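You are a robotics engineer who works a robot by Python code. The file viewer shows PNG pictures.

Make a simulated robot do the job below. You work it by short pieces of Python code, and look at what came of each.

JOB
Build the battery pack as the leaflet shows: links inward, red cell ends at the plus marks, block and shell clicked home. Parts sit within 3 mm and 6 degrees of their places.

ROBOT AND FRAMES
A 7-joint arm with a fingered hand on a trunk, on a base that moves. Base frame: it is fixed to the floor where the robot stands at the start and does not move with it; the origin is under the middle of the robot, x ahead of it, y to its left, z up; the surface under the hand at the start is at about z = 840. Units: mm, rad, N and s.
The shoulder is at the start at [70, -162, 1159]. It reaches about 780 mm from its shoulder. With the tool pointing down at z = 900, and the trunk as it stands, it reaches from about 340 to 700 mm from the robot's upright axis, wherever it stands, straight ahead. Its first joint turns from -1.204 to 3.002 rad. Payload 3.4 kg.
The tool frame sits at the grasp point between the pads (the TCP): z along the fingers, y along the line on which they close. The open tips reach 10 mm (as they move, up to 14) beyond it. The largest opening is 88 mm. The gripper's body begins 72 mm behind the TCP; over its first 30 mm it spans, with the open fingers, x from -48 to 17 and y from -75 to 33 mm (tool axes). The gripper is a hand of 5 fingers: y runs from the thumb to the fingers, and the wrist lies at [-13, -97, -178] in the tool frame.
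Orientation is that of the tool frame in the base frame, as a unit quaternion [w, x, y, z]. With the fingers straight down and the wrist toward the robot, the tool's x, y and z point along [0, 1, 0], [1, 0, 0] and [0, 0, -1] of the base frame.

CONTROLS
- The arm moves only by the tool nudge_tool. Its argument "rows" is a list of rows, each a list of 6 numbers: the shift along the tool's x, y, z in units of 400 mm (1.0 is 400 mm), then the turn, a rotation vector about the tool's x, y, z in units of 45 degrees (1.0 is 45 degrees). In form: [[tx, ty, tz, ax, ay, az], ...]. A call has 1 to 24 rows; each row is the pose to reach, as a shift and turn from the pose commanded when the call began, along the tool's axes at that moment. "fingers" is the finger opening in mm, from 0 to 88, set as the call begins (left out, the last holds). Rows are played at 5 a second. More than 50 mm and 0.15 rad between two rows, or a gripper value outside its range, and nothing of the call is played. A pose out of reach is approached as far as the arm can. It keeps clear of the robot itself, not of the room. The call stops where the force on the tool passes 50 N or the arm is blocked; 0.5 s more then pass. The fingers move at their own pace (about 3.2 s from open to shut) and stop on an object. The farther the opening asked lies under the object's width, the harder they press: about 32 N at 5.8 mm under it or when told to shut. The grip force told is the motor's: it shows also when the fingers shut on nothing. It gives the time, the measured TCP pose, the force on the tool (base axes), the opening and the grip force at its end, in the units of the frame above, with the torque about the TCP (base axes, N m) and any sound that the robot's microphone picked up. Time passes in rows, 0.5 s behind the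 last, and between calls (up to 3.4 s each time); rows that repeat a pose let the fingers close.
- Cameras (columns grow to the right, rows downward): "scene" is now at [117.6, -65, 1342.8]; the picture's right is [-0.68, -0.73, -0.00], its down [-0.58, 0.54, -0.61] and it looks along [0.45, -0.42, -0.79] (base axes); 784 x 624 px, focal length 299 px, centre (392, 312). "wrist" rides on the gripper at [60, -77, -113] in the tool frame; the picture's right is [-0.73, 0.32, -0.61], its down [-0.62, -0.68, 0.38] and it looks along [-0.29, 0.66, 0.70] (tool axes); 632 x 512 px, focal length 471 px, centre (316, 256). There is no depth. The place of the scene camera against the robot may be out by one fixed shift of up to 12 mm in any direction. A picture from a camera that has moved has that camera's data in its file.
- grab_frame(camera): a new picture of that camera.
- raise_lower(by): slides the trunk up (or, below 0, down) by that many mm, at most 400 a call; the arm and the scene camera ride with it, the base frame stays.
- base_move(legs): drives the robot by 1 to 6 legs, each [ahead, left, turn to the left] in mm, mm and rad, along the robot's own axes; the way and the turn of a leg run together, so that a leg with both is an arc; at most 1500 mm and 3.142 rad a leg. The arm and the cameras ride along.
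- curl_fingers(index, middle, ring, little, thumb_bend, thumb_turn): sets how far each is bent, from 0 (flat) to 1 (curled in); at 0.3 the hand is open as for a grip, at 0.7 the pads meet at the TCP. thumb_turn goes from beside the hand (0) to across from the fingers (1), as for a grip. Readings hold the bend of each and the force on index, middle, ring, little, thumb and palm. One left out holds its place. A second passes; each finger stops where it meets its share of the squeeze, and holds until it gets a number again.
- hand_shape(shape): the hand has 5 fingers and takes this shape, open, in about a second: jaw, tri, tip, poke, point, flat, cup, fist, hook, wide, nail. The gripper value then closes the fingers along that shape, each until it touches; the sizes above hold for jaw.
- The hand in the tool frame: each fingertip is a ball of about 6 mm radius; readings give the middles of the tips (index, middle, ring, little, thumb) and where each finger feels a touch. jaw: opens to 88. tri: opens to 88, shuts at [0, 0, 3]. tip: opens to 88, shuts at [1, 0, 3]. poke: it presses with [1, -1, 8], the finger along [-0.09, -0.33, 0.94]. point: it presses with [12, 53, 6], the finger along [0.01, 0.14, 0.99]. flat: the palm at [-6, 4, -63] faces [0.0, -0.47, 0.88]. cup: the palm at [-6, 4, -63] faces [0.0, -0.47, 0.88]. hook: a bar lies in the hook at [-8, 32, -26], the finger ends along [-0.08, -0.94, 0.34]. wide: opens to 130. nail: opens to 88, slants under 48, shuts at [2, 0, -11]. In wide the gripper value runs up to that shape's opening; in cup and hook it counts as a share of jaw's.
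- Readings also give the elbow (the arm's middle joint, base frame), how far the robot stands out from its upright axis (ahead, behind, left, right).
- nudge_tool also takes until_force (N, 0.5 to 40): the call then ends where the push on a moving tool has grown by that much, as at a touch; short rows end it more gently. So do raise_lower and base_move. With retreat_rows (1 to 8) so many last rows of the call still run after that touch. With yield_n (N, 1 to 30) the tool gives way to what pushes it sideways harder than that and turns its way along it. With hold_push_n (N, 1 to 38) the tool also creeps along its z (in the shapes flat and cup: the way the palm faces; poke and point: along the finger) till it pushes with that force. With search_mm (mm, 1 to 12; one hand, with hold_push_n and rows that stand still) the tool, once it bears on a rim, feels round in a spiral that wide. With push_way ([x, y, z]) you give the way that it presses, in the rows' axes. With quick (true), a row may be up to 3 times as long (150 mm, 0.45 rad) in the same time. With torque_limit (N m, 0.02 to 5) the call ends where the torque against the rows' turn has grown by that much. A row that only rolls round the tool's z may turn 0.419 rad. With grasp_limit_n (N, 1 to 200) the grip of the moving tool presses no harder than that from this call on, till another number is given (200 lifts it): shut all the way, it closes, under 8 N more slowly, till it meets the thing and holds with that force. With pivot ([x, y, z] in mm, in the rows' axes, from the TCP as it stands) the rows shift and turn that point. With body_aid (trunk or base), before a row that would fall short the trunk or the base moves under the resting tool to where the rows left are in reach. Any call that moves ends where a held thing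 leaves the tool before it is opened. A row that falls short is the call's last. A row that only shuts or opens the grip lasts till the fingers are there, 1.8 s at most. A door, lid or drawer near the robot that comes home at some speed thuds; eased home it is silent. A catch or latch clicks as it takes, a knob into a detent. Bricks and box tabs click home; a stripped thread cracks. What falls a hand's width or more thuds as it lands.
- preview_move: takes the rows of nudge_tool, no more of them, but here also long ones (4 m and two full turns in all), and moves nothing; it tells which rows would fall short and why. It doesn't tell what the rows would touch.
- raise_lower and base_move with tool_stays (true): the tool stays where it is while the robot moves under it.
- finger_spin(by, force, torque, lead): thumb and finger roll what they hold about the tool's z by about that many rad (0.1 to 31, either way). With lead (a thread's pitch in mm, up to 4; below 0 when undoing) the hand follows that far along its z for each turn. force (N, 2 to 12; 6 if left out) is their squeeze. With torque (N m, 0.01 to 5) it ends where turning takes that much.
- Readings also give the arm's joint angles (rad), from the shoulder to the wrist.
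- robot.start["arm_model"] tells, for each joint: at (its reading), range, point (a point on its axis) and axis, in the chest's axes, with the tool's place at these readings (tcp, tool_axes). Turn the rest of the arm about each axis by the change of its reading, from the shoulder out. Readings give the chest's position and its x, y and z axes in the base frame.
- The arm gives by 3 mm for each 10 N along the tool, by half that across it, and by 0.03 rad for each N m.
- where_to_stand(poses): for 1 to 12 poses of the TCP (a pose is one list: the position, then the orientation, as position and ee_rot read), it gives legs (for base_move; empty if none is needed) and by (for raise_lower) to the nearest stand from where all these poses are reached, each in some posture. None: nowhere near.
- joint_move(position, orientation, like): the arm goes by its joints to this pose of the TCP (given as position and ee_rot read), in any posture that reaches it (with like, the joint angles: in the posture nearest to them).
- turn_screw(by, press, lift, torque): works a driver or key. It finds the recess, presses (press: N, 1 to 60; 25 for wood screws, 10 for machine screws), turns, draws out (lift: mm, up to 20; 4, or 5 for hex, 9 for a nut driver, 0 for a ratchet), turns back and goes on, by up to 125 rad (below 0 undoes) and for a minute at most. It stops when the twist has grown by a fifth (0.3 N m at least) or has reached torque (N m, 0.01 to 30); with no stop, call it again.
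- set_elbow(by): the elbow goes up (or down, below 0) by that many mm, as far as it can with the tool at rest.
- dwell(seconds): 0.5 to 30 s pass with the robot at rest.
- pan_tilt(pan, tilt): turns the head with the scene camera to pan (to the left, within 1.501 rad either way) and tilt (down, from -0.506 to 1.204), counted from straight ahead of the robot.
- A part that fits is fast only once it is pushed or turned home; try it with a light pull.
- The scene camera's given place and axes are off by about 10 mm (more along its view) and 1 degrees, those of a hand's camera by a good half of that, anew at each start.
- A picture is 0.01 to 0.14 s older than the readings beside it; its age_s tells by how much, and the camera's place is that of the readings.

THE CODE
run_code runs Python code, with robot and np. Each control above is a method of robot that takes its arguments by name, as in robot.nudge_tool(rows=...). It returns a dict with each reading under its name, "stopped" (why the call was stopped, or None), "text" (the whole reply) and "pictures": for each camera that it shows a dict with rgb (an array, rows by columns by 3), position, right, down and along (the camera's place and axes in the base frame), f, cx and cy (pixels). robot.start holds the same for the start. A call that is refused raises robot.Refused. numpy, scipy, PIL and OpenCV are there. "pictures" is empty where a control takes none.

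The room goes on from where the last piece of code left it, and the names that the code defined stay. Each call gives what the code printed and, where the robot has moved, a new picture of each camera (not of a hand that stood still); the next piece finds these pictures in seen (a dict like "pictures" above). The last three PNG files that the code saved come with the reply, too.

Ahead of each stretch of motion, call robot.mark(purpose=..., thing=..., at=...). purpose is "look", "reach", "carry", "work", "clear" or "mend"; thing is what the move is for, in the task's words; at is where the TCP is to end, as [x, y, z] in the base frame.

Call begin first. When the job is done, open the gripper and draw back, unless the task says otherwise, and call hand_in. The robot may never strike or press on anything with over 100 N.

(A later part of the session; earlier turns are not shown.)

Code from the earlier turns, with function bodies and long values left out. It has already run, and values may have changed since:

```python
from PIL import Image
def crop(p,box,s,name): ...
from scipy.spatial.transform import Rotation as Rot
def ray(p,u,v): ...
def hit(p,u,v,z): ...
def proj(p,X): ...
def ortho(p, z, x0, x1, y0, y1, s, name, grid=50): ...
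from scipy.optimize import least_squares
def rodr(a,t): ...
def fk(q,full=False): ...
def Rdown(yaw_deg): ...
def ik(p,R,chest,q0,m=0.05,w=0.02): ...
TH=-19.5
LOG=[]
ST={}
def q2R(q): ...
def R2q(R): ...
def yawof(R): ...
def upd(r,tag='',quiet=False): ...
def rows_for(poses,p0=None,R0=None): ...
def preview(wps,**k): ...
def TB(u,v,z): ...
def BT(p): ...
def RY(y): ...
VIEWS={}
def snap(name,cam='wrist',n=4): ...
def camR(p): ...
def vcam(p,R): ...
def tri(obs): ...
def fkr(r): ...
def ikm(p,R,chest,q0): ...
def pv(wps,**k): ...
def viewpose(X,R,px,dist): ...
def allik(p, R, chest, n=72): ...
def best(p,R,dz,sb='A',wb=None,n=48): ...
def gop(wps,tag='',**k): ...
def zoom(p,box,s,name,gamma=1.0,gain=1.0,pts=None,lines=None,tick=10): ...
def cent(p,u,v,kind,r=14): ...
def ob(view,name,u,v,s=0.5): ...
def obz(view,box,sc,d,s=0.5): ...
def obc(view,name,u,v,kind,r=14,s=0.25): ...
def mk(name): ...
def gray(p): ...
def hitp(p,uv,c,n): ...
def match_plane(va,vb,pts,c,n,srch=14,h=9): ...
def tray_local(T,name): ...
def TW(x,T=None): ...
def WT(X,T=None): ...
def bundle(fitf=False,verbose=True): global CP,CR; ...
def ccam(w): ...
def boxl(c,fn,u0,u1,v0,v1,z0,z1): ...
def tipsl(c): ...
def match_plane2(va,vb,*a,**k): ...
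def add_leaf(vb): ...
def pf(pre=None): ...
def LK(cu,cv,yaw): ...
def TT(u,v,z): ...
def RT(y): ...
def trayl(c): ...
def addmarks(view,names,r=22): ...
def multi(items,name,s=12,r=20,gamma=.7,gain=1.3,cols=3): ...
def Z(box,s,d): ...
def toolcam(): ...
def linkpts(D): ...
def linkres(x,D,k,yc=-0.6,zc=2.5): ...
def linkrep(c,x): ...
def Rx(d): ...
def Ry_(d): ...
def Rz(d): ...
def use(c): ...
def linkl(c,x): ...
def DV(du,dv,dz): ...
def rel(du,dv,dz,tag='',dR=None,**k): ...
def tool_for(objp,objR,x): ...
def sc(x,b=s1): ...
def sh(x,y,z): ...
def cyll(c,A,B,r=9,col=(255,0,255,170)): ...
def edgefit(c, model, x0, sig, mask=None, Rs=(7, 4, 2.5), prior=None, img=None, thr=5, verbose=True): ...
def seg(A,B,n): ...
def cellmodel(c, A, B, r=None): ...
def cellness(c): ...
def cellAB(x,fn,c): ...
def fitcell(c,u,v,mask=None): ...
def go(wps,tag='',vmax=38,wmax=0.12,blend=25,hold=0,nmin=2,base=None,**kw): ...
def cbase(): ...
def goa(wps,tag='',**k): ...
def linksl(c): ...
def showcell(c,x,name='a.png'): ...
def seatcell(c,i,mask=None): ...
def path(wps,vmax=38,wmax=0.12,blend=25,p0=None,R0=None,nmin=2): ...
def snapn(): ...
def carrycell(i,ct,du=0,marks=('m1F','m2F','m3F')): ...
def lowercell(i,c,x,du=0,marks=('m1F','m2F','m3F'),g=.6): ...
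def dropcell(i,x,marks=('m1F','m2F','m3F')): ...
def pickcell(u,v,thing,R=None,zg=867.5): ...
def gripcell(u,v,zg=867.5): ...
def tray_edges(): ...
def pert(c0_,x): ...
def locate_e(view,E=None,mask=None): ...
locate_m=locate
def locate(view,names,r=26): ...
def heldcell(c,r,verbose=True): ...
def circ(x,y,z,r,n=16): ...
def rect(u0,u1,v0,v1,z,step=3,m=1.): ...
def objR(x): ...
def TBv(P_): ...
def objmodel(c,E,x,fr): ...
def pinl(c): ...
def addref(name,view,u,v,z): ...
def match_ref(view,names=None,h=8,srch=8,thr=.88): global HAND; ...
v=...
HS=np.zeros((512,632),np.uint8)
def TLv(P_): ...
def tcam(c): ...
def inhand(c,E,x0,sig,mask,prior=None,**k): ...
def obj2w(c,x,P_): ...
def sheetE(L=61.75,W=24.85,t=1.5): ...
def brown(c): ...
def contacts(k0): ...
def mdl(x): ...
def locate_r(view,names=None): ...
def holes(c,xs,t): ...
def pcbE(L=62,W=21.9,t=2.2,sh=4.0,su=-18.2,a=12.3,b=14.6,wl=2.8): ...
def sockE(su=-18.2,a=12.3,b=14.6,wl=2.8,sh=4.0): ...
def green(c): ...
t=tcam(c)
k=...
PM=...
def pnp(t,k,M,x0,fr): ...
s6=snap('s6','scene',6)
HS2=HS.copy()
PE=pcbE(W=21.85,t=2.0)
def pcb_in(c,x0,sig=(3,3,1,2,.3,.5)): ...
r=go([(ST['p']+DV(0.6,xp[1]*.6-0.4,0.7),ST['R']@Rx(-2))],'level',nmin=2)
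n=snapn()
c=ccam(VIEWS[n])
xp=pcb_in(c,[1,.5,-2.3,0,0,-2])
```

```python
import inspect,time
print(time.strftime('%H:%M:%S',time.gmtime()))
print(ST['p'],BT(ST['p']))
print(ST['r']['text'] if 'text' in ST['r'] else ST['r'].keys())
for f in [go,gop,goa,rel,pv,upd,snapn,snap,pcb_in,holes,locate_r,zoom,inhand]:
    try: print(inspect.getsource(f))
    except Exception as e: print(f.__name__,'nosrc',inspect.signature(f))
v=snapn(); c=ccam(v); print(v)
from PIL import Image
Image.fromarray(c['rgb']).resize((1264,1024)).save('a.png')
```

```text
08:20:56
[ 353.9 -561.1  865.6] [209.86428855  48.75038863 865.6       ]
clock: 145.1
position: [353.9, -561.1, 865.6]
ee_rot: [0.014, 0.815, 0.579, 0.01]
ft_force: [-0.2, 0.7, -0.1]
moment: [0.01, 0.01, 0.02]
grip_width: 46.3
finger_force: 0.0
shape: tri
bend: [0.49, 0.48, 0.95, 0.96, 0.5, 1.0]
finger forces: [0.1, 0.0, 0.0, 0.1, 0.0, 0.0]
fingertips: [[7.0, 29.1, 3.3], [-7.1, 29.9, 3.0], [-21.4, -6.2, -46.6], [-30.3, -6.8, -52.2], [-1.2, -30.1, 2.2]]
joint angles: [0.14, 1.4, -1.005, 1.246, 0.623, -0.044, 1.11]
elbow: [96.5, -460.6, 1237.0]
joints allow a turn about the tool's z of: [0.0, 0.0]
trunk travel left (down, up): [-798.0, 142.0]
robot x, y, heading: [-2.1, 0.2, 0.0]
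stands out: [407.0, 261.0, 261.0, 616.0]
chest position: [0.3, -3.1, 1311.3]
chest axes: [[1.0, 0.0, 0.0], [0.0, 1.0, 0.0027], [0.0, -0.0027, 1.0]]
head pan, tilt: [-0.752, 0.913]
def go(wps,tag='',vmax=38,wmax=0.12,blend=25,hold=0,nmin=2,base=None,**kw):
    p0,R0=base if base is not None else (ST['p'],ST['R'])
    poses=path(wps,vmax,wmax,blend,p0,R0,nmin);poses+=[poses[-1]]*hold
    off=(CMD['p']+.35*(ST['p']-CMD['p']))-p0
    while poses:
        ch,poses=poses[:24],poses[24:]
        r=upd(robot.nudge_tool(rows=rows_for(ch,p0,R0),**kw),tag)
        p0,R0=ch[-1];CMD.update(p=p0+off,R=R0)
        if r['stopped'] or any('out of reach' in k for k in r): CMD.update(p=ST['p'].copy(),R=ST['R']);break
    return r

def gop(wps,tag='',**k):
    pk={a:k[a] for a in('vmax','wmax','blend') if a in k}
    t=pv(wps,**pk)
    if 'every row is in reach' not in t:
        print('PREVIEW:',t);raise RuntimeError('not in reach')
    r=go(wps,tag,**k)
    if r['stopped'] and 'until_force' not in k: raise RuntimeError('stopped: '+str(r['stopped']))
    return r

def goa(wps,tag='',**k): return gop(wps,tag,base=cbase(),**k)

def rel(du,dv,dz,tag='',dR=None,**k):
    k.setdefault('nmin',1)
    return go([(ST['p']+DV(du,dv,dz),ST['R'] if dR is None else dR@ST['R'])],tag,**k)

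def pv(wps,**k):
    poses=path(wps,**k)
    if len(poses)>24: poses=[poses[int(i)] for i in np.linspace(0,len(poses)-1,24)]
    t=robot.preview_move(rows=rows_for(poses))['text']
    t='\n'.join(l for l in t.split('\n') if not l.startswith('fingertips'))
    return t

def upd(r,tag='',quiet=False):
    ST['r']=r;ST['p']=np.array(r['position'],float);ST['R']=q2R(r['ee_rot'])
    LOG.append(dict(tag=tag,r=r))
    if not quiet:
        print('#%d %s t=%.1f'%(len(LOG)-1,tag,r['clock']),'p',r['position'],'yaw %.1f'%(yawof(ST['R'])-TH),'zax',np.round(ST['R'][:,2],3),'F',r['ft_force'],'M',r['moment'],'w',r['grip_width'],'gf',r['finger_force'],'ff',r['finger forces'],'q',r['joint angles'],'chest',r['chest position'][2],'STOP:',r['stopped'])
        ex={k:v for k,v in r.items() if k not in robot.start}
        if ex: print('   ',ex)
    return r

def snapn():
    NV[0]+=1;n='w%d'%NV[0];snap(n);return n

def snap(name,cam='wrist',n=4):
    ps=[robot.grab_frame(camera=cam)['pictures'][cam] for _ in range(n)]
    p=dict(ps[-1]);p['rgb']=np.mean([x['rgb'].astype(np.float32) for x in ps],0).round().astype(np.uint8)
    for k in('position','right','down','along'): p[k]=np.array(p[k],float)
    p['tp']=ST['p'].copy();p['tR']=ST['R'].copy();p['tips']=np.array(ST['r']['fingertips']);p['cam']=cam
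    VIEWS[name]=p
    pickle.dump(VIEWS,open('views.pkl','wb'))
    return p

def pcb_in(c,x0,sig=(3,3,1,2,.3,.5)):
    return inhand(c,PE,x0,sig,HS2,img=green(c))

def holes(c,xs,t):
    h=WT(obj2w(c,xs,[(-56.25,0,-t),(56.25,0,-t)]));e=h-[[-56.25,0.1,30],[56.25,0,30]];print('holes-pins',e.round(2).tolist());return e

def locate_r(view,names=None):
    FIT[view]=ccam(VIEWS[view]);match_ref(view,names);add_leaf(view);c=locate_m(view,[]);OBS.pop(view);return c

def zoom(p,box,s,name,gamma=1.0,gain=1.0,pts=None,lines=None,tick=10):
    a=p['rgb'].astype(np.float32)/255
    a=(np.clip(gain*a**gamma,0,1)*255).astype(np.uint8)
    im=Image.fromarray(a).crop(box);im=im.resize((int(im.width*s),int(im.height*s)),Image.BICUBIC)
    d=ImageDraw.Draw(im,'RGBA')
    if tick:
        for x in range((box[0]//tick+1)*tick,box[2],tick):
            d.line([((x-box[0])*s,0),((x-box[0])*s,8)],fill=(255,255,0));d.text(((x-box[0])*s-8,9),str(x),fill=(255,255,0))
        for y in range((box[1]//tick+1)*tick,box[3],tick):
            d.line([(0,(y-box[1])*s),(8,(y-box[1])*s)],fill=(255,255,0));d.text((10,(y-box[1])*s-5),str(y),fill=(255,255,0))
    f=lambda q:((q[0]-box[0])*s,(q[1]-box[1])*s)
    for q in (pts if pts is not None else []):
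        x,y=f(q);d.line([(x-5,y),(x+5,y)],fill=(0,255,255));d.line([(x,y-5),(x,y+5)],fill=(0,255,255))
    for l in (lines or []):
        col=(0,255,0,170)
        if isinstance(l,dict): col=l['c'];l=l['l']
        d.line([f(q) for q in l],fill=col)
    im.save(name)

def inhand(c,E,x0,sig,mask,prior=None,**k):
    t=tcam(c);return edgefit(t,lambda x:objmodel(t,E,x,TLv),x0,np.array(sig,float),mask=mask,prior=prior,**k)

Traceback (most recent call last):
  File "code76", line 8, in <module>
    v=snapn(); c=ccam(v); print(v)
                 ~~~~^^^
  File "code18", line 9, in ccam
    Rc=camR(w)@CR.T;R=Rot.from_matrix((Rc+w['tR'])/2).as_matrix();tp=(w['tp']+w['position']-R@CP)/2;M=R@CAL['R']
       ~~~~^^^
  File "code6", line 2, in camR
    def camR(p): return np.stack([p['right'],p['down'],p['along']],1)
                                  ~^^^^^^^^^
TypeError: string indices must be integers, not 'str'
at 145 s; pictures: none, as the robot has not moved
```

```python
c=ccam(VIEWS[v])
x1=pcb_in(c,xp); print(np.round(x1,2))
zoom(c,(0,0,632,512),2,'a.png',tick=50)
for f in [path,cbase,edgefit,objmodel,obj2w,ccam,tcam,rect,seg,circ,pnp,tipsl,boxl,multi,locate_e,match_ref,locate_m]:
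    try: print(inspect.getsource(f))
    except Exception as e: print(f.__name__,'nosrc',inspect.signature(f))
```

```text
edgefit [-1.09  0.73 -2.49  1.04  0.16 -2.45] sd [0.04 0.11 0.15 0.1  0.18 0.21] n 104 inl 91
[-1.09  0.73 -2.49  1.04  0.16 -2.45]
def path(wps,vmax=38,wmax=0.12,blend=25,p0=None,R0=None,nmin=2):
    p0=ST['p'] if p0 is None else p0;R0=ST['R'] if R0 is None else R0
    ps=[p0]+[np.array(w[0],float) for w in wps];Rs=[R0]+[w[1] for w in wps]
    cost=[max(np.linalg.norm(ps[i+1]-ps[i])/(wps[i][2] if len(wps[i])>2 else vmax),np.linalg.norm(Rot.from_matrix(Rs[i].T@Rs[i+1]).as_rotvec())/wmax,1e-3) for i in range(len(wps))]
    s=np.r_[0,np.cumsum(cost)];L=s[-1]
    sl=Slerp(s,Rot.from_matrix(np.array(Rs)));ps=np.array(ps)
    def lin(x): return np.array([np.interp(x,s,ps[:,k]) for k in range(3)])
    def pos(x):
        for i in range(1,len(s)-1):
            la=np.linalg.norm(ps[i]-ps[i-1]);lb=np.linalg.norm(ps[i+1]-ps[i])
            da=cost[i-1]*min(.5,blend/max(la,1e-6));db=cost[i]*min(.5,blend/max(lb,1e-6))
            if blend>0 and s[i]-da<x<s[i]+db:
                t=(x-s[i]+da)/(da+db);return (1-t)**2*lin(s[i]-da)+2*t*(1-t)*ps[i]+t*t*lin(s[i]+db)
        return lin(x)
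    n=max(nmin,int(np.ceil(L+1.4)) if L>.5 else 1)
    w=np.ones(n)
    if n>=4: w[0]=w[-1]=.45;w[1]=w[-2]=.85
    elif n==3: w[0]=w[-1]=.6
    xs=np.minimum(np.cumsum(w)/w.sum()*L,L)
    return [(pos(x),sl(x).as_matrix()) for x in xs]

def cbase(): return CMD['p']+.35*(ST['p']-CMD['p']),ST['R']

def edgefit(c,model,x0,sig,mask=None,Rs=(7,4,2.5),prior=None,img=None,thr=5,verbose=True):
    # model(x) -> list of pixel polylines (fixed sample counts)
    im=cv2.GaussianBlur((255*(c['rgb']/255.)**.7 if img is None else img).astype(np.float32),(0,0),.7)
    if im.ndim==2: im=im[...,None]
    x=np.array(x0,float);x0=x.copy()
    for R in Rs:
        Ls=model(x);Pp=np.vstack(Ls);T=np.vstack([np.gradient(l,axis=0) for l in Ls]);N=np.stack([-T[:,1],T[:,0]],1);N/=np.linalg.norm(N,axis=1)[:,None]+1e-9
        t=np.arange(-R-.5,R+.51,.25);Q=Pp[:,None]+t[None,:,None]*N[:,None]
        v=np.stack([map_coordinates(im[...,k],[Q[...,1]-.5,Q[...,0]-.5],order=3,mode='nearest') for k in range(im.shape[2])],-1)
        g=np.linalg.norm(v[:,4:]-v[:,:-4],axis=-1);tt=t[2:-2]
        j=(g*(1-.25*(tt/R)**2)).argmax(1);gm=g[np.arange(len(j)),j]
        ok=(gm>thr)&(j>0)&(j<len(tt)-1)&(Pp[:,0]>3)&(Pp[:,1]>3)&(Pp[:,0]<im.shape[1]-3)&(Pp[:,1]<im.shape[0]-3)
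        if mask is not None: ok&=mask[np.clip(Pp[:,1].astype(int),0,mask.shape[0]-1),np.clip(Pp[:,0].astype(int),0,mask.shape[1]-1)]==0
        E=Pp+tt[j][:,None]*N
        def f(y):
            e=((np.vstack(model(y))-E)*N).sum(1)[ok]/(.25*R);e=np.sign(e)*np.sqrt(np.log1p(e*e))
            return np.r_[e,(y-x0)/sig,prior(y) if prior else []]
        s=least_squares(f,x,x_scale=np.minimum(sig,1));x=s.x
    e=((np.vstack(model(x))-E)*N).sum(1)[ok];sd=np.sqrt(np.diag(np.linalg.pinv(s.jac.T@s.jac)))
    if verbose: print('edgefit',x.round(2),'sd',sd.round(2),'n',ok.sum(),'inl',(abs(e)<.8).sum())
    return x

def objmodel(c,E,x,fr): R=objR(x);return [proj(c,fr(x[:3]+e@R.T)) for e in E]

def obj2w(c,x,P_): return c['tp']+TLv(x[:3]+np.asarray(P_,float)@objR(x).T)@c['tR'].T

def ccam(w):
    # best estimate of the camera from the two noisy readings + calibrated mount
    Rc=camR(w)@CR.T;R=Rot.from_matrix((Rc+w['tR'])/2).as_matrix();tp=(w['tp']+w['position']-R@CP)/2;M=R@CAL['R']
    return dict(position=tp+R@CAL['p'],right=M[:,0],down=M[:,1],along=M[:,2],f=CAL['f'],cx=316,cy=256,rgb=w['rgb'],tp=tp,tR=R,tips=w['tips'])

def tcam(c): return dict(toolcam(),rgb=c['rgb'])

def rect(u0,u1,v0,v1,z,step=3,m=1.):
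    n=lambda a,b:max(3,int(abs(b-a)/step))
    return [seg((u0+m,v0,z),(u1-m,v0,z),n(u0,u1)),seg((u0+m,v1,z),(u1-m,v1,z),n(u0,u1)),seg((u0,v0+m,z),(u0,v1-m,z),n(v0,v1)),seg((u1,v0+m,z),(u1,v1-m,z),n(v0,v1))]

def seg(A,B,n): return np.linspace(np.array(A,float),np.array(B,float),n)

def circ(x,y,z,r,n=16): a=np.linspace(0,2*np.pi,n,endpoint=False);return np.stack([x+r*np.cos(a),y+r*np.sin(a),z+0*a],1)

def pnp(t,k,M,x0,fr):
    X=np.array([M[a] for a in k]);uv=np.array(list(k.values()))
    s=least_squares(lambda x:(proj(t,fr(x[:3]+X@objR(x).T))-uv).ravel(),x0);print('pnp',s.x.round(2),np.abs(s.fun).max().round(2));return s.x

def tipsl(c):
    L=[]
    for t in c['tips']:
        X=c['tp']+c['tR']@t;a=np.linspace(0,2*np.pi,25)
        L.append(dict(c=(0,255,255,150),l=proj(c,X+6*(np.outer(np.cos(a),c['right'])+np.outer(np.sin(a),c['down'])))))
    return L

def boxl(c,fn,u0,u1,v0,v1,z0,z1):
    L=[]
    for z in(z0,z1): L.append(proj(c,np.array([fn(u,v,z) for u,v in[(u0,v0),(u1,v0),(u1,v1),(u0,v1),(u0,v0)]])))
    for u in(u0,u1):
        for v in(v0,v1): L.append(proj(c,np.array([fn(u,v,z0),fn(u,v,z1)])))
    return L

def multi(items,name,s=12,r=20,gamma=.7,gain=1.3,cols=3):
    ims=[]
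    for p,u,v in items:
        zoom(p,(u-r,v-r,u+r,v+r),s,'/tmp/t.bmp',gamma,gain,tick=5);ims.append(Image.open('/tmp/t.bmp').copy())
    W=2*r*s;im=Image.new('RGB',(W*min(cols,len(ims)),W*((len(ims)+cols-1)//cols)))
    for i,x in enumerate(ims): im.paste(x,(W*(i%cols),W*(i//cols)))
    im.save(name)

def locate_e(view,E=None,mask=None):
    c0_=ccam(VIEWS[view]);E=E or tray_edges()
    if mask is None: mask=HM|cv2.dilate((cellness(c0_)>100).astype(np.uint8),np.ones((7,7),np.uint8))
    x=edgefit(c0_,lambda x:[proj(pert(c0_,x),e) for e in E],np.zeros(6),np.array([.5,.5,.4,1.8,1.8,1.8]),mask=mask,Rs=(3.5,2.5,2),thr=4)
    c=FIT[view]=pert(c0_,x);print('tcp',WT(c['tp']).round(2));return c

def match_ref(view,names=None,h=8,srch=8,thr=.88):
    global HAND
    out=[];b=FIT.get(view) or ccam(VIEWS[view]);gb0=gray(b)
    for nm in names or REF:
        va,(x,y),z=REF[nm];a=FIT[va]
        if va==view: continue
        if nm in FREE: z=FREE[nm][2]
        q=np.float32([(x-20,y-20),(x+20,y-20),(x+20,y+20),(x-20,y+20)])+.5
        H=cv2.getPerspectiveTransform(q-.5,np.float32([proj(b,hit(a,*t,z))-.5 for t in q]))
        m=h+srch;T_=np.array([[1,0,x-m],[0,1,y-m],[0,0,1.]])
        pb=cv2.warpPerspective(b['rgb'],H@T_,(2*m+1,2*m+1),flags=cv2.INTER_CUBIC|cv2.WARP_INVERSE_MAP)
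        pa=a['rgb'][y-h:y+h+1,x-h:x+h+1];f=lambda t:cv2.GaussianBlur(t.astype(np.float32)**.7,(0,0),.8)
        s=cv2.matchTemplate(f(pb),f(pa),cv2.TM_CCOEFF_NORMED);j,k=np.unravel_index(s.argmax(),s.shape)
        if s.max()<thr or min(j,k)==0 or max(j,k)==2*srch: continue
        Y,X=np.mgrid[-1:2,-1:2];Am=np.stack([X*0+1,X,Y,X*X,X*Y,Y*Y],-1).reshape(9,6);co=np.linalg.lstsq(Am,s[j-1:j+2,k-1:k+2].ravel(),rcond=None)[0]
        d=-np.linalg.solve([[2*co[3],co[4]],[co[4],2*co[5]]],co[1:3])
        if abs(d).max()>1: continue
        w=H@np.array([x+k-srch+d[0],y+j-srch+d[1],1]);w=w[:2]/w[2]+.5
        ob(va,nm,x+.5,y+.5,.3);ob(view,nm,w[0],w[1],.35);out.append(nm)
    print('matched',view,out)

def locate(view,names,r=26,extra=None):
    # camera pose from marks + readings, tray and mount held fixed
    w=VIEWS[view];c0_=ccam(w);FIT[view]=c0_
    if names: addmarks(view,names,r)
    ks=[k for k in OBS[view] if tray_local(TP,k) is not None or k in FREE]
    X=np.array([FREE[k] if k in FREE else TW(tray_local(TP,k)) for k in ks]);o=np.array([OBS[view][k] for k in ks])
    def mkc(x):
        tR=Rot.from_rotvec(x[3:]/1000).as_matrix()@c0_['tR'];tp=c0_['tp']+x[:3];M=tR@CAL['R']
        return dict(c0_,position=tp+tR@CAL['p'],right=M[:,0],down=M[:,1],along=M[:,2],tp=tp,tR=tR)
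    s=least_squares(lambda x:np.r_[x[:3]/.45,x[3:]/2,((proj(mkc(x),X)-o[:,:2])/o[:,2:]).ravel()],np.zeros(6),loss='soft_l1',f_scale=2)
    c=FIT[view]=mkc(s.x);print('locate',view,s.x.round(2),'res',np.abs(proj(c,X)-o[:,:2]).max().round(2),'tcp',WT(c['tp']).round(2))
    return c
at 145 s; pictures: a.png
```

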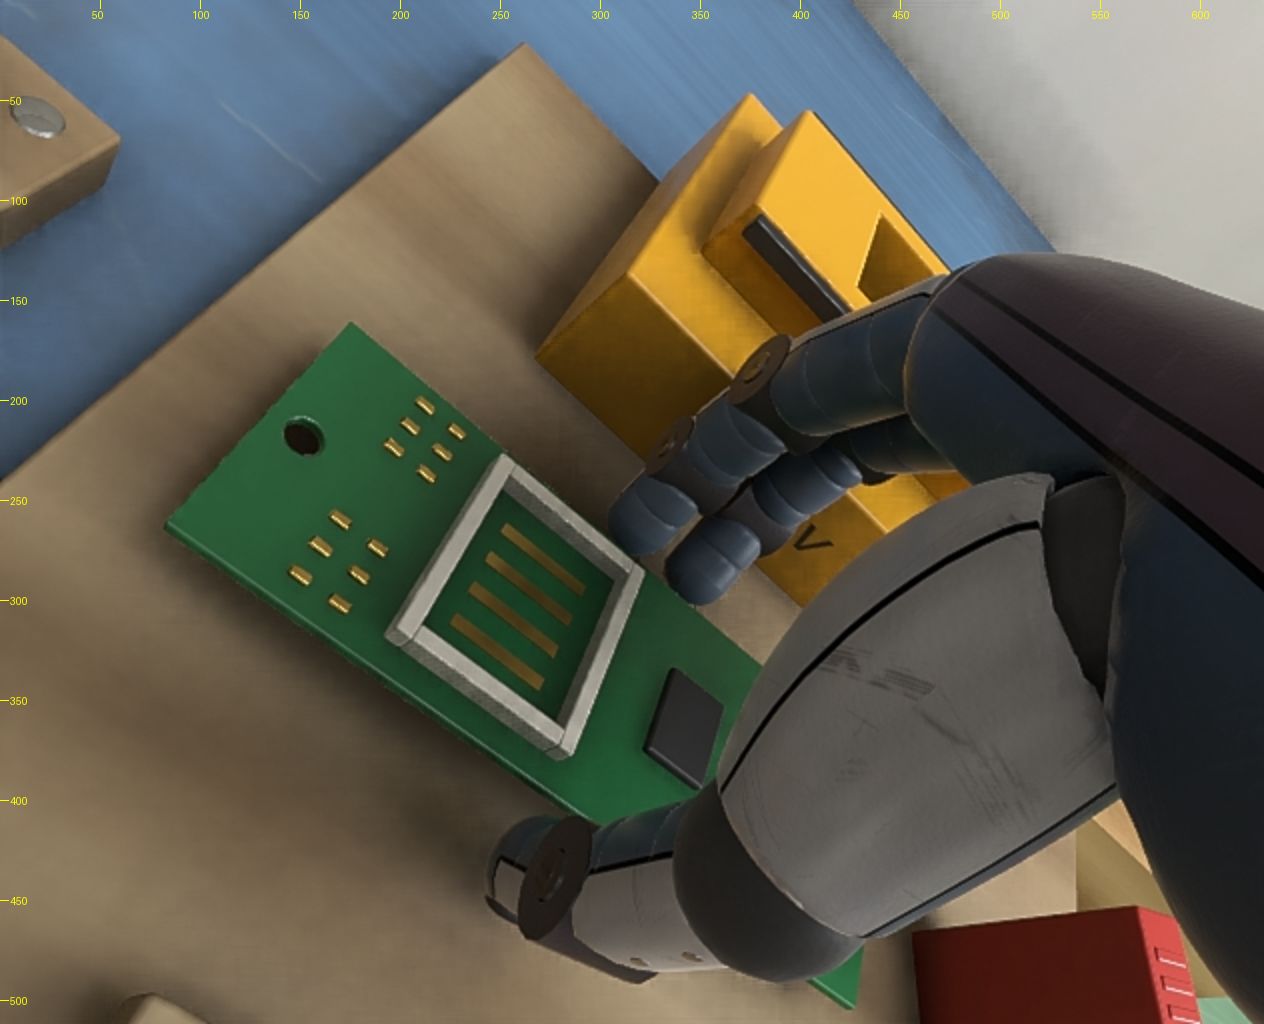

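```python
robot.mark(purpose='reach',thing='circuit board',at=ST['p'].round(1).tolist())
r=rel(0,0,0,'grip',fingers=0,grasp_limit_n=7)
print(r['text'])
v=snapn();c=ccam(VIEWS[v]);xp1=pcb_in(c,xp,(3,3,2,2,3,2))
zoom(c,(0,0,632,512),2,'a.png',tick=50,lines=objmodel(tcam(c),PE,xp1,TLv))
```

```text
#72 grip t=146.3 p [354.0, -561.3, 865.8] yaw 0.3 zax [ 0.034 -0.013 -0.999] F [0.4, -1.2, 0.7] M [-0.03, -0.01, -0.02] w 39.1 gf 7.0 ff [3.5, 3.3, 0.2, 0.1, 6.6, 0.1] q [0.141, 1.4, -1.007, 1.244, 0.625, -0.044, 1.11] chest 1311.3 STOP: None
    {'mean force': [0.14, -0.1, 0.04], 'touch': [[6.5, 21.6, 2.5], [-7.2, 22.3, 3.1], None, None, [0.2, -22.4, 3.2]], "joints allow a turn about the tool's z of": [0.0, 0.0]}
clock: 146.3
position: [354.0, -561.3, 865.8]
ee_rot: [0.015, 0.815, 0.579, 0.01]
ft_force: [0.4, -1.2, 0.7]
mean force: [0.14, -0.1, 0.04]
moment: [-0.03, -0.01, -0.02]
grip_width: 39.1
finger_force: 7.0
shape: tri
bend: [0.52, 0.52, 0.98, 0.99, 0.52, 1.0]
finger forces: [3.5, 3.3, 0.2, 0.1, 6.6, 0.1]
fingertips: [[6.7, 26.2, 3.8], [-6.9, 26.0, 3.0], [-20.3, -6.8, -49.0], [-30.2, -7.2, -55.7], [-0.4, -27.6, 3.1]]
touch: [[6.5, 21.6, 2.5], [-7.2, 22.3, 3.1], -, -, [0.2, -22.4, 3.2]]
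joint angles: [0.141, 1.4, -1.007, 1.244, 0.625, -0.044, 1.11]
elbow: [96.5, -460.6, 1237.0]
joints allow a turn about the tool's z of: [0.0, 0.0]
trunk travel left (down, up): [-798.0, 142.0]
robot x, y, heading: [-2.1, 0.2, 0.0]
stands out: [405.0, 261.0, 261.0, 617.0]
chest position: [0.2, -3.1, 1311.3]
chest axes: [[1.0, 0.0, 0.0001], [0.0, 1.0, 0.0027], [-0.0001, -0.0027, 1.0]]
head pan, tilt: [-0.752, 0.913]
edgefit [-1.57  0.03 -2.24  0.19  0.18 -2.17] sd [0.04 0.14 0.18 0.14 0.27 0.29] n 104 inl 92
at 146 s; pictures: scene, wrist, a.png
```

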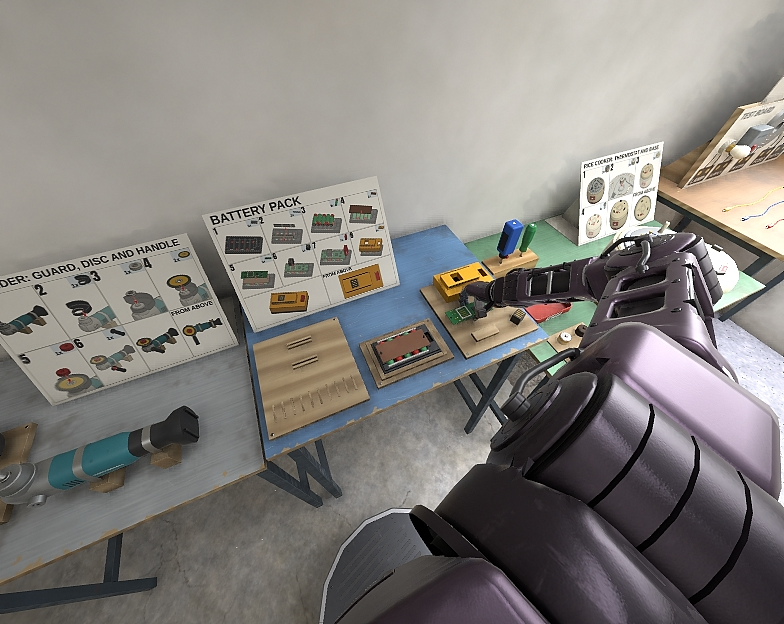

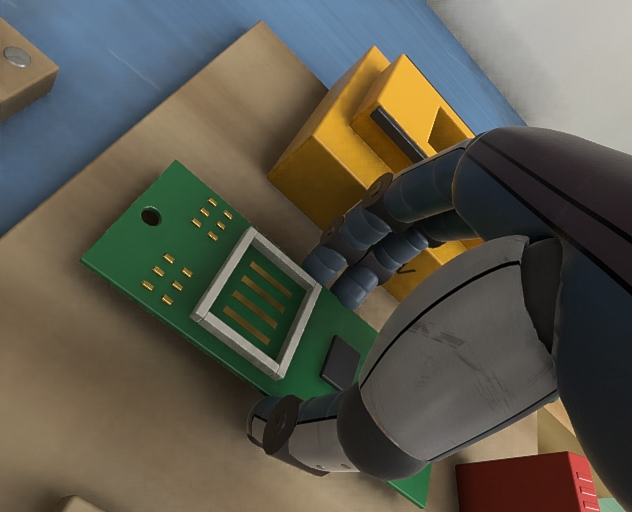

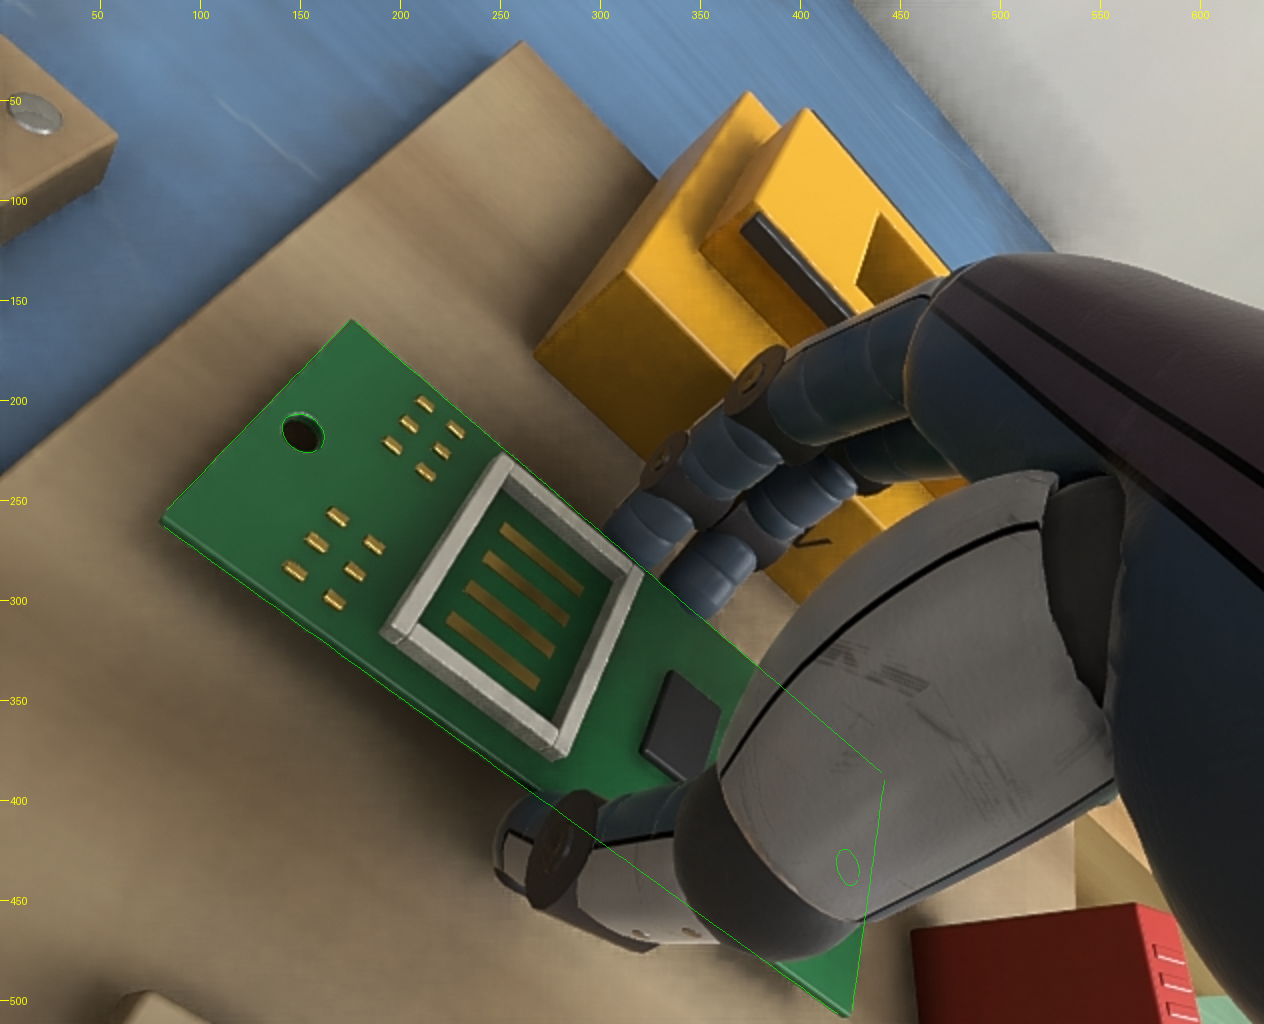

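```python
xp=xp1
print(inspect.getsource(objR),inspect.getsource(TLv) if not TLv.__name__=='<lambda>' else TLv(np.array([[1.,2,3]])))
RTR=np.stack([TT(1,0,0)-TT(0,0,0),TT(0,1,0)-TT(0,0,0),TT(0,0,1)-TT(0,0,0)],1)
DD=np.diag([-1.,1,-1])
def toolfor(x,P_):
    R=RTR@objR(x).T@DD
    return TT(*P_)-R@DD@x[:3],R
tgt,R1=toolfor(xp,(0,0,36.5));print(WT(tgt),R1[:,2],yawof(R1)-TH)
p=ST['p'].copy();R=ST['R']
robot.mark(purpose='carry',thing='circuit board',at=(tgt-[0,0,12]).round(1).tolist())
r=goa([(p+[0,0,14],R,8),(p+DV(-10,-4,46),R,18),(tgt+DV(12,0,15),R1,28),(tgt,R1,9)],'carry pcb',blend=13)
v=snapn();c=locate_r(v);xp=pcb_in(c,xp,(3,3,2,2,3,2));e=holes(c,xp,2.0)
zoom(c,(0,0,632,512),2,'a.png',tick=50,lines=objmodel(tcam(c),PE,xp,TLv)+pinl(c))
```

```text
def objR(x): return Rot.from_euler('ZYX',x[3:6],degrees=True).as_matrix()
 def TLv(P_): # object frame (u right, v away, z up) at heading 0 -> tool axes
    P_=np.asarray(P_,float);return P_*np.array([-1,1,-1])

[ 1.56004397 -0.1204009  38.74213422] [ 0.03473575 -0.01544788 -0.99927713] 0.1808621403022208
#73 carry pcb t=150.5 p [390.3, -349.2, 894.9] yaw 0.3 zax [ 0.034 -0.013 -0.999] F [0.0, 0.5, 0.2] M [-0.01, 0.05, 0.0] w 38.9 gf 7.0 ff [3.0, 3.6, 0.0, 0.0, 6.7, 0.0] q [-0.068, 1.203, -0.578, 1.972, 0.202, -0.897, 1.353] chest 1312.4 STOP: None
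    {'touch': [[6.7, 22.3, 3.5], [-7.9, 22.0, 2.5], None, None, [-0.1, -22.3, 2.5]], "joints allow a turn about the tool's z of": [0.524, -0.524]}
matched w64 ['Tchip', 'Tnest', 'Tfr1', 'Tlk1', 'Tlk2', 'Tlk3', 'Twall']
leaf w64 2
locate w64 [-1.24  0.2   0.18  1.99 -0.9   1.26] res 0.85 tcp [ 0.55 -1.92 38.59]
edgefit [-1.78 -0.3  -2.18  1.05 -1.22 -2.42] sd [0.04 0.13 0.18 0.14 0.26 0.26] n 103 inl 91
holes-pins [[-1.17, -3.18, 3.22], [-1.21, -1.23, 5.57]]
at 151 s; pictures: scene, wrist, a.png
```

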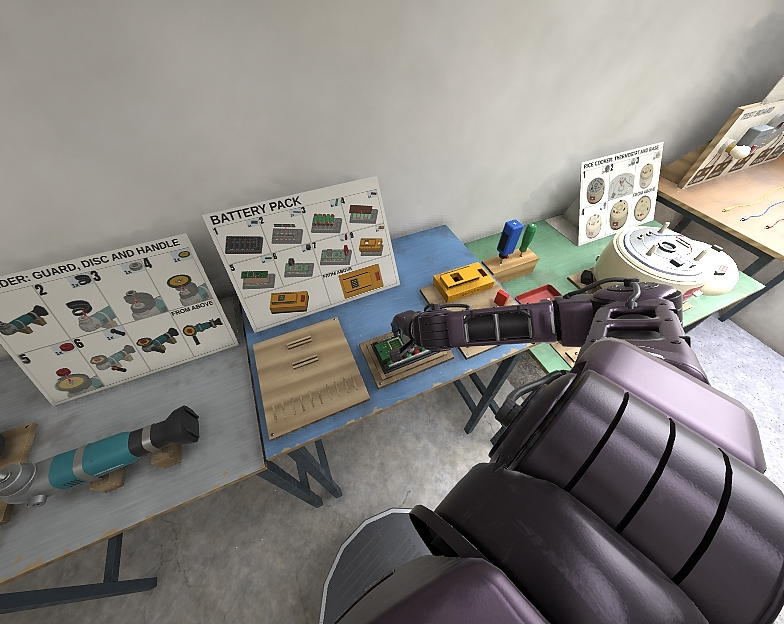

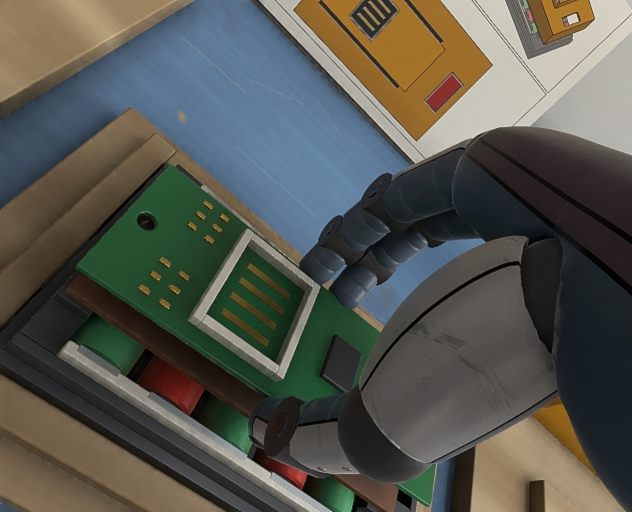

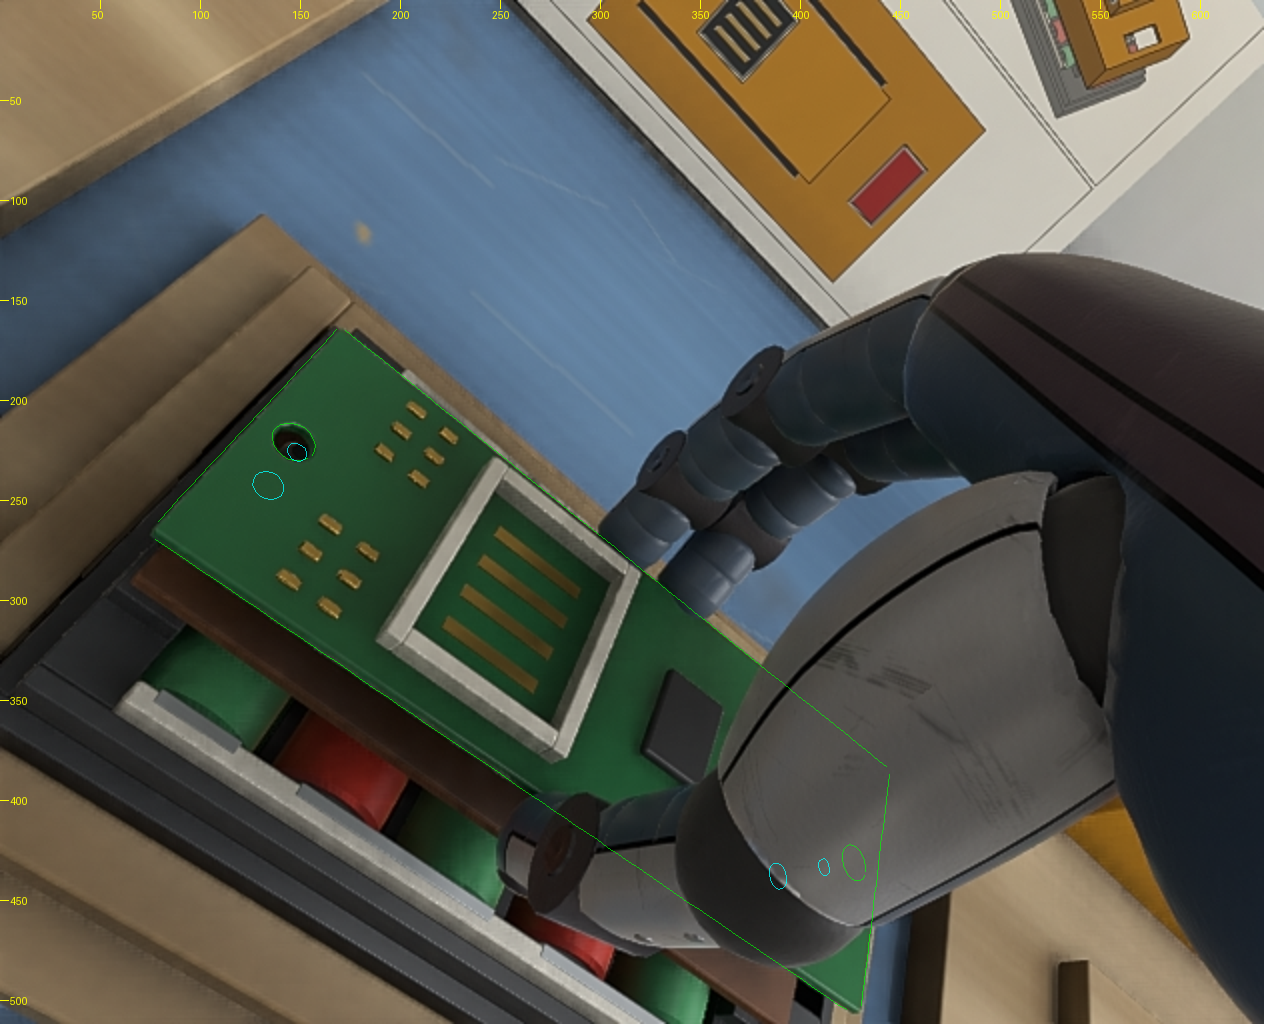

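```python
def corr(c,x,P_,g=(.75,.75,.85),gr=.9):
    pt,Rt=toolfor(x,P_)
    d=(RTR.T@(pt-c['tp']))*np.array(g);w=Rot.from_matrix(Rt@c['tR'].T).as_rotvec()*gr
    print('corr',d.round(2),np.degrees(RTR.T@w).round(2))
    return ST['p']+RTR@d,Rot.from_rotvec(w).as_matrix()@ST['R']
pt,Rt=corr(c,xp,(0,0.05,33.2))
r=go([(pt,Rt)],'align',nmin=2)
v=snapn();c=locate_r(v);xp=pcb_in(c,xp,(3,3,2,2,3,2));e=holes(c,xp,2.0)
zoom(c,(100,170,200,270),8,'a.png',gamma=.6,tick=10,lines=objmodel(tcam(c),PE,xp,TLv)+pinl(c))
```

```text
corr [ 0.96  1.61 -2.75] [ 0.31  1.08 -0.84]
#74 align t=151.2 p [391.5, -351.7, 892.2] yaw -0.6 zax [ 0.041 -0.003 -0.999] F [-0.4, 0.2, 0.5] M [0.02, 0.02, -0.02] w 38.9 gf 7.3 ff [2.9, 3.7, 0.0, 0.1, 6.6, 0.1] q [-0.075, 1.196, -0.571, 1.957, 0.195, -0.881, 1.367] chest 1312.4 STOP: None
    {'touch': [[6.8, 21.7, 3.2], [-6.3, 21.7, 2.0], None, None, [0.0, -22.3, 2.6]], "joints allow a turn about the tool's z of": [0.524, -0.698]}
matched w65 ['Tchip', 'Tnest', 'Tfr1', 'Tfr2', 'Tlk1', 'Tlk2', 'Tlk3', 'Twall']
leaf w65 2
locate w65 [-0.56  0.58  0.67  1.75 -0.51  2.08] res 1.05 tcp [ 2.28  0.42 36.37]
edgefit [-1.62 -0.34 -2.18  1.16 -0.98 -2.84] sd [0.05 0.13 0.18 0.14 0.26 0.26] n 104 inl 88
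holes-pins [[0.64, -0.26, 1.97], [0.64, 0.5, 2.42]]
at 151 s; pictures: scene, wrist, a.png
```

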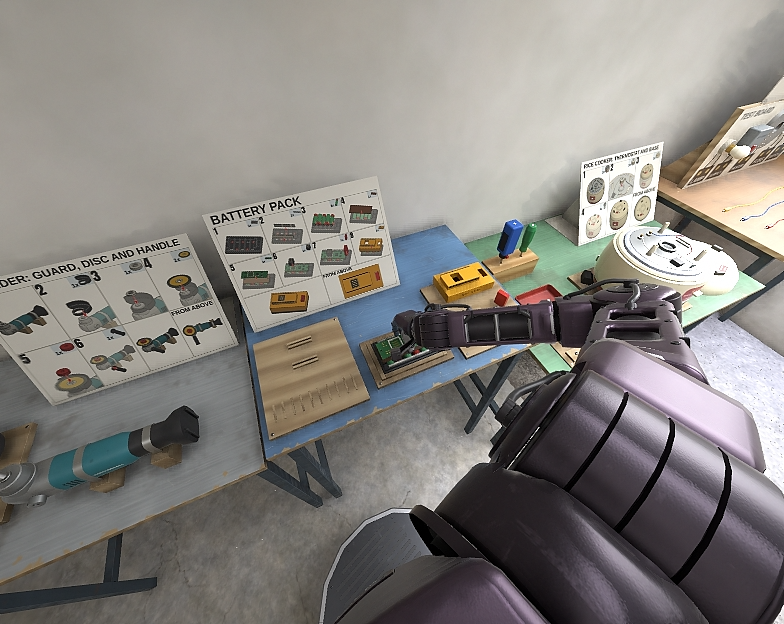

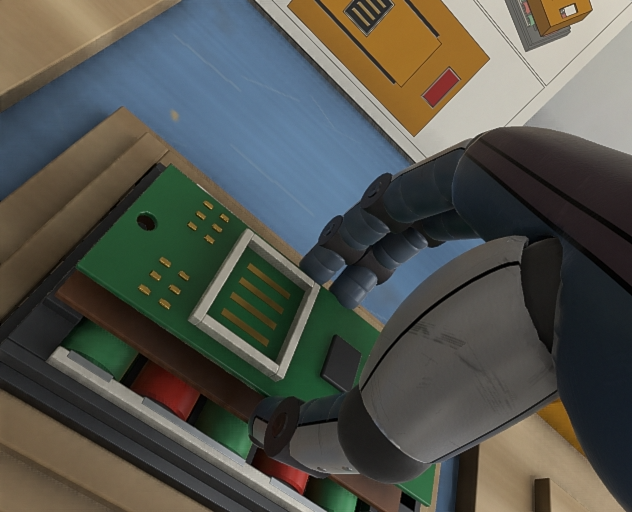

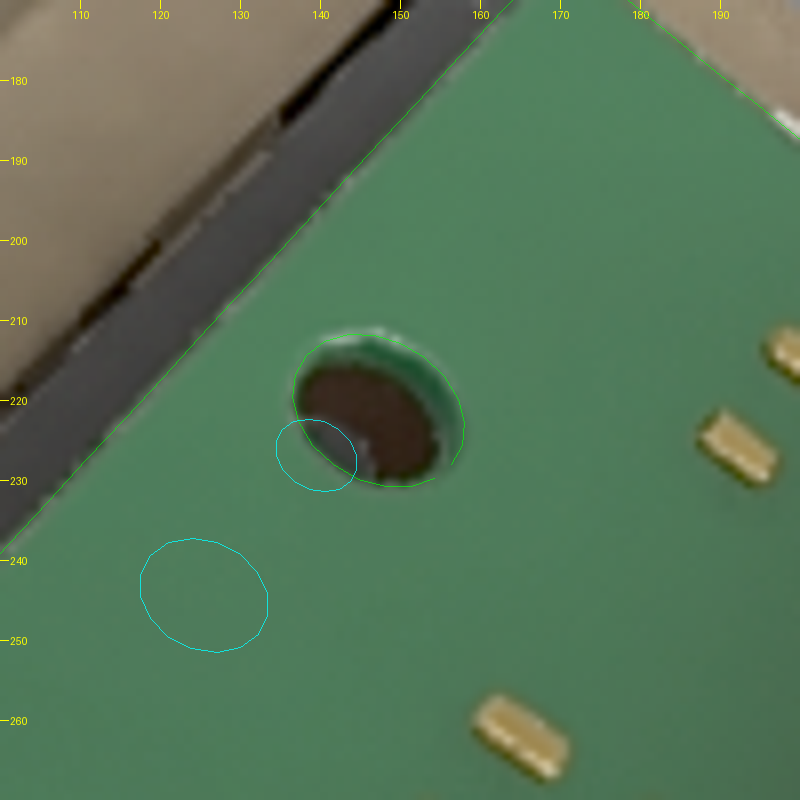

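```python
p=ST['p'].copy();R=Rz(-0.25)@ST['R']
r=go([(p+DV(-.4,-.05,-1.6),R,2),(p+DV(-.4,-.05,-8.7),R,2)],'down',blend=0,until_force=2)
v=snapn();c=locate_r(v);xp=pcb_in(c,xp,(3,3,2,2,3,2));e=holes(c,xp,2.0)
zoom(c,(0,100,500,512),2.4,'a.png',gamma=.7,tick=50,lines=objmodel(tcam(c),PE,xp,TLv)+pinl(c))
```

```text
#75 down t=152.8 p [390.6, -352.6, 885.6] yaw -1.0 zax [ 0.044 -0.001 -0.999] F [-0.7, 0.2, 0.7] M [0.0, 0.03, 0.02] w 38.6 gf 7.2 ff [3.2, 2.6, 0.0, 0.0, 7.0, 0.0] q [-0.077, 1.18, -0.571, 1.939, 0.185, -0.876, 1.368] chest 1312.4 STOP: stopped in row 6: the force on the tool changed by as much as was asked; the commanded pose now lies on the row's line, as far along as the tool got
    {'touch': [[8.1, 22.2, 4.0], [-8.3, 22.2, 3.3], None, None, [-0.6, -22.3, 2.9]], "joints allow a turn about the tool's z of": [0.524, -0.698], 'stopped in row 6': "the force on the tool changed by as much as was asked; the commanded pose now lies on the row's line, as far along as the tool got"}
matched w66 ['Tchip', 'Tnest', 'Tfr1', 'Tfr2', 'Tlk1', 'Tlk2', 'Tlk3', 'Twall']
leaf w66 2
locate w66 [-1.04  0.03  1.21  1.97 -0.61  0.91] res 1.22 tcp [ 2.91 -0.04 30.44]
edgefit [-2.13 -0.55 -2.17  1.09 -1.29 -3.44] sd [0.05 0.13 0.18 0.13 0.27 0.27] n 113 inl 88
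holes-pins [[0.75, -0.27, -4.1], [0.74, -0.79, -3.33]]
at 153 s; pictures: scene, wrist, a.png
```

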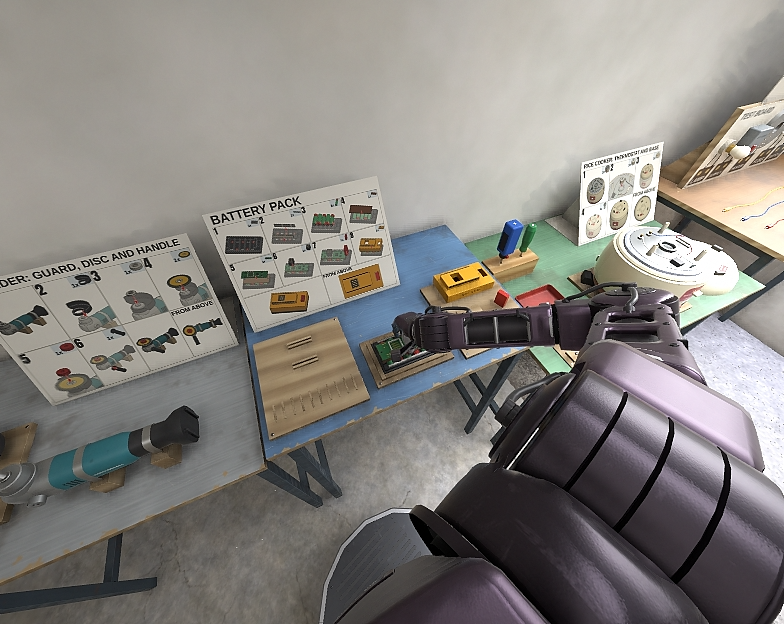

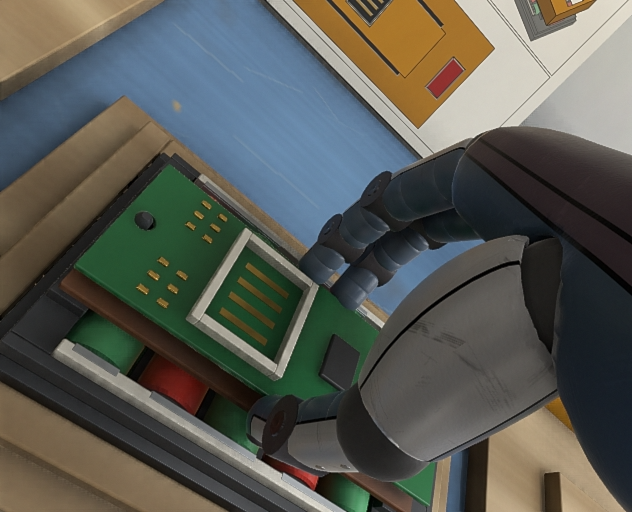

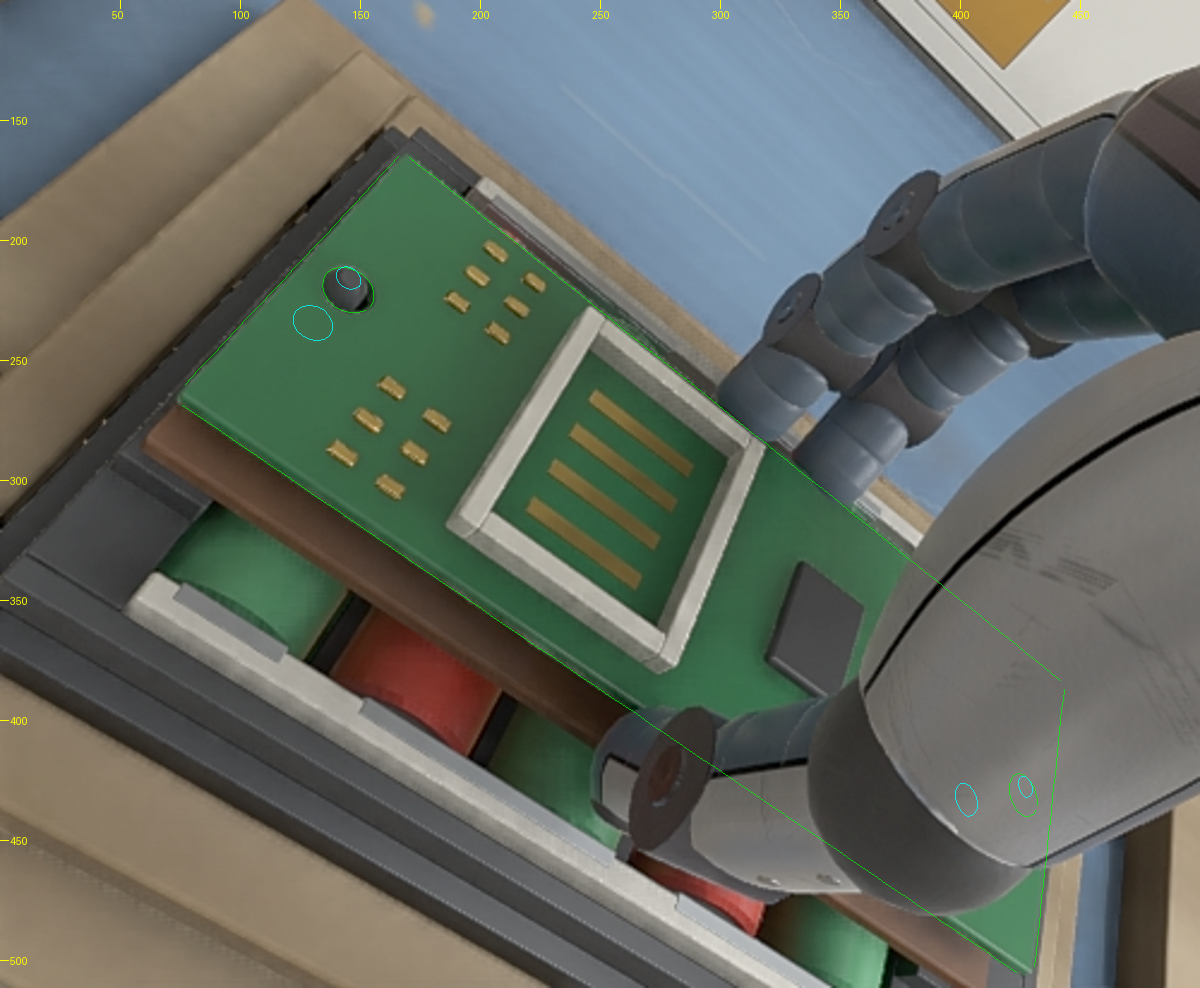

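```python
p=ST['p'].copy();R=ST['R']
r=go([(p+DV(-.6,.2,-.8),R,2),(p+DV(-.7,.2,-3.0),R,2)],'down',blend=0,until_force=3)
v=snapn();c=locate_r(v);xp=pcb_in(c,xp,(3,3,2,2,3,2));e=holes(c,xp,2.0)
zoom(c,(0,100,500,512),2.4,'a.png',gamma=.7,tick=50,lines=objmodel(tcam(c),PE,xp,TLv)+pinl(c))
```

```text
#76 down t=154.4 p [392.5, -350.7, 886.0] yaw -1.0 zax [ 0.042 -0.    -0.999] F [-0.5, -0.1, 1.6] M [-0.01, 0.03, 0.01] w 38.7 gf 7.0 ff [3.1, 3.0, 0.0, 0.1, 8.2, 0.0] q [-0.072, 1.175, -0.572, 1.936, 0.188, -0.88, 1.363] chest 1312.4 STOP: stopped in row 4: the force on the tool changed by as much as was asked; the commanded pose now lies on the row's line, as far along as the tool got
    {'touch': [[8.3, 20.7, 2.8], [-7.7, 22.2, 4.1], None, None, [0.5, -22.8, 4.0]], "joints allow a turn about the tool's z of": [0.524, -0.698], 'stopped in row 4': "the force on the tool changed by as much as was asked; the commanded pose now lies on the row's line, as far along as the tool got"}
matched w67 ['Tchip', 'Tnest', 'Tfr1', 'Tfr2', 'Tlk1', 'Tlk2', 'Tlk3', 'Twall']
leaf w67 2
locate w67 [-1.22  0.52  0.64  2.91 -0.47  0.07] res 0.9 tcp [ 1.59  0.67 30.27]
edgefit [-1.6  -1.41 -1.07  1.55  1.33 -3.2 ] sd [0.04 0.14 0.19 0.13 0.26 0.28] n 107 inl 82
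holes-pins [[-0.1, -1.02, -0.69], [-0.18, -0.47, -4.96]]
at 154 s; pictures: scene, wrist, a.png
```

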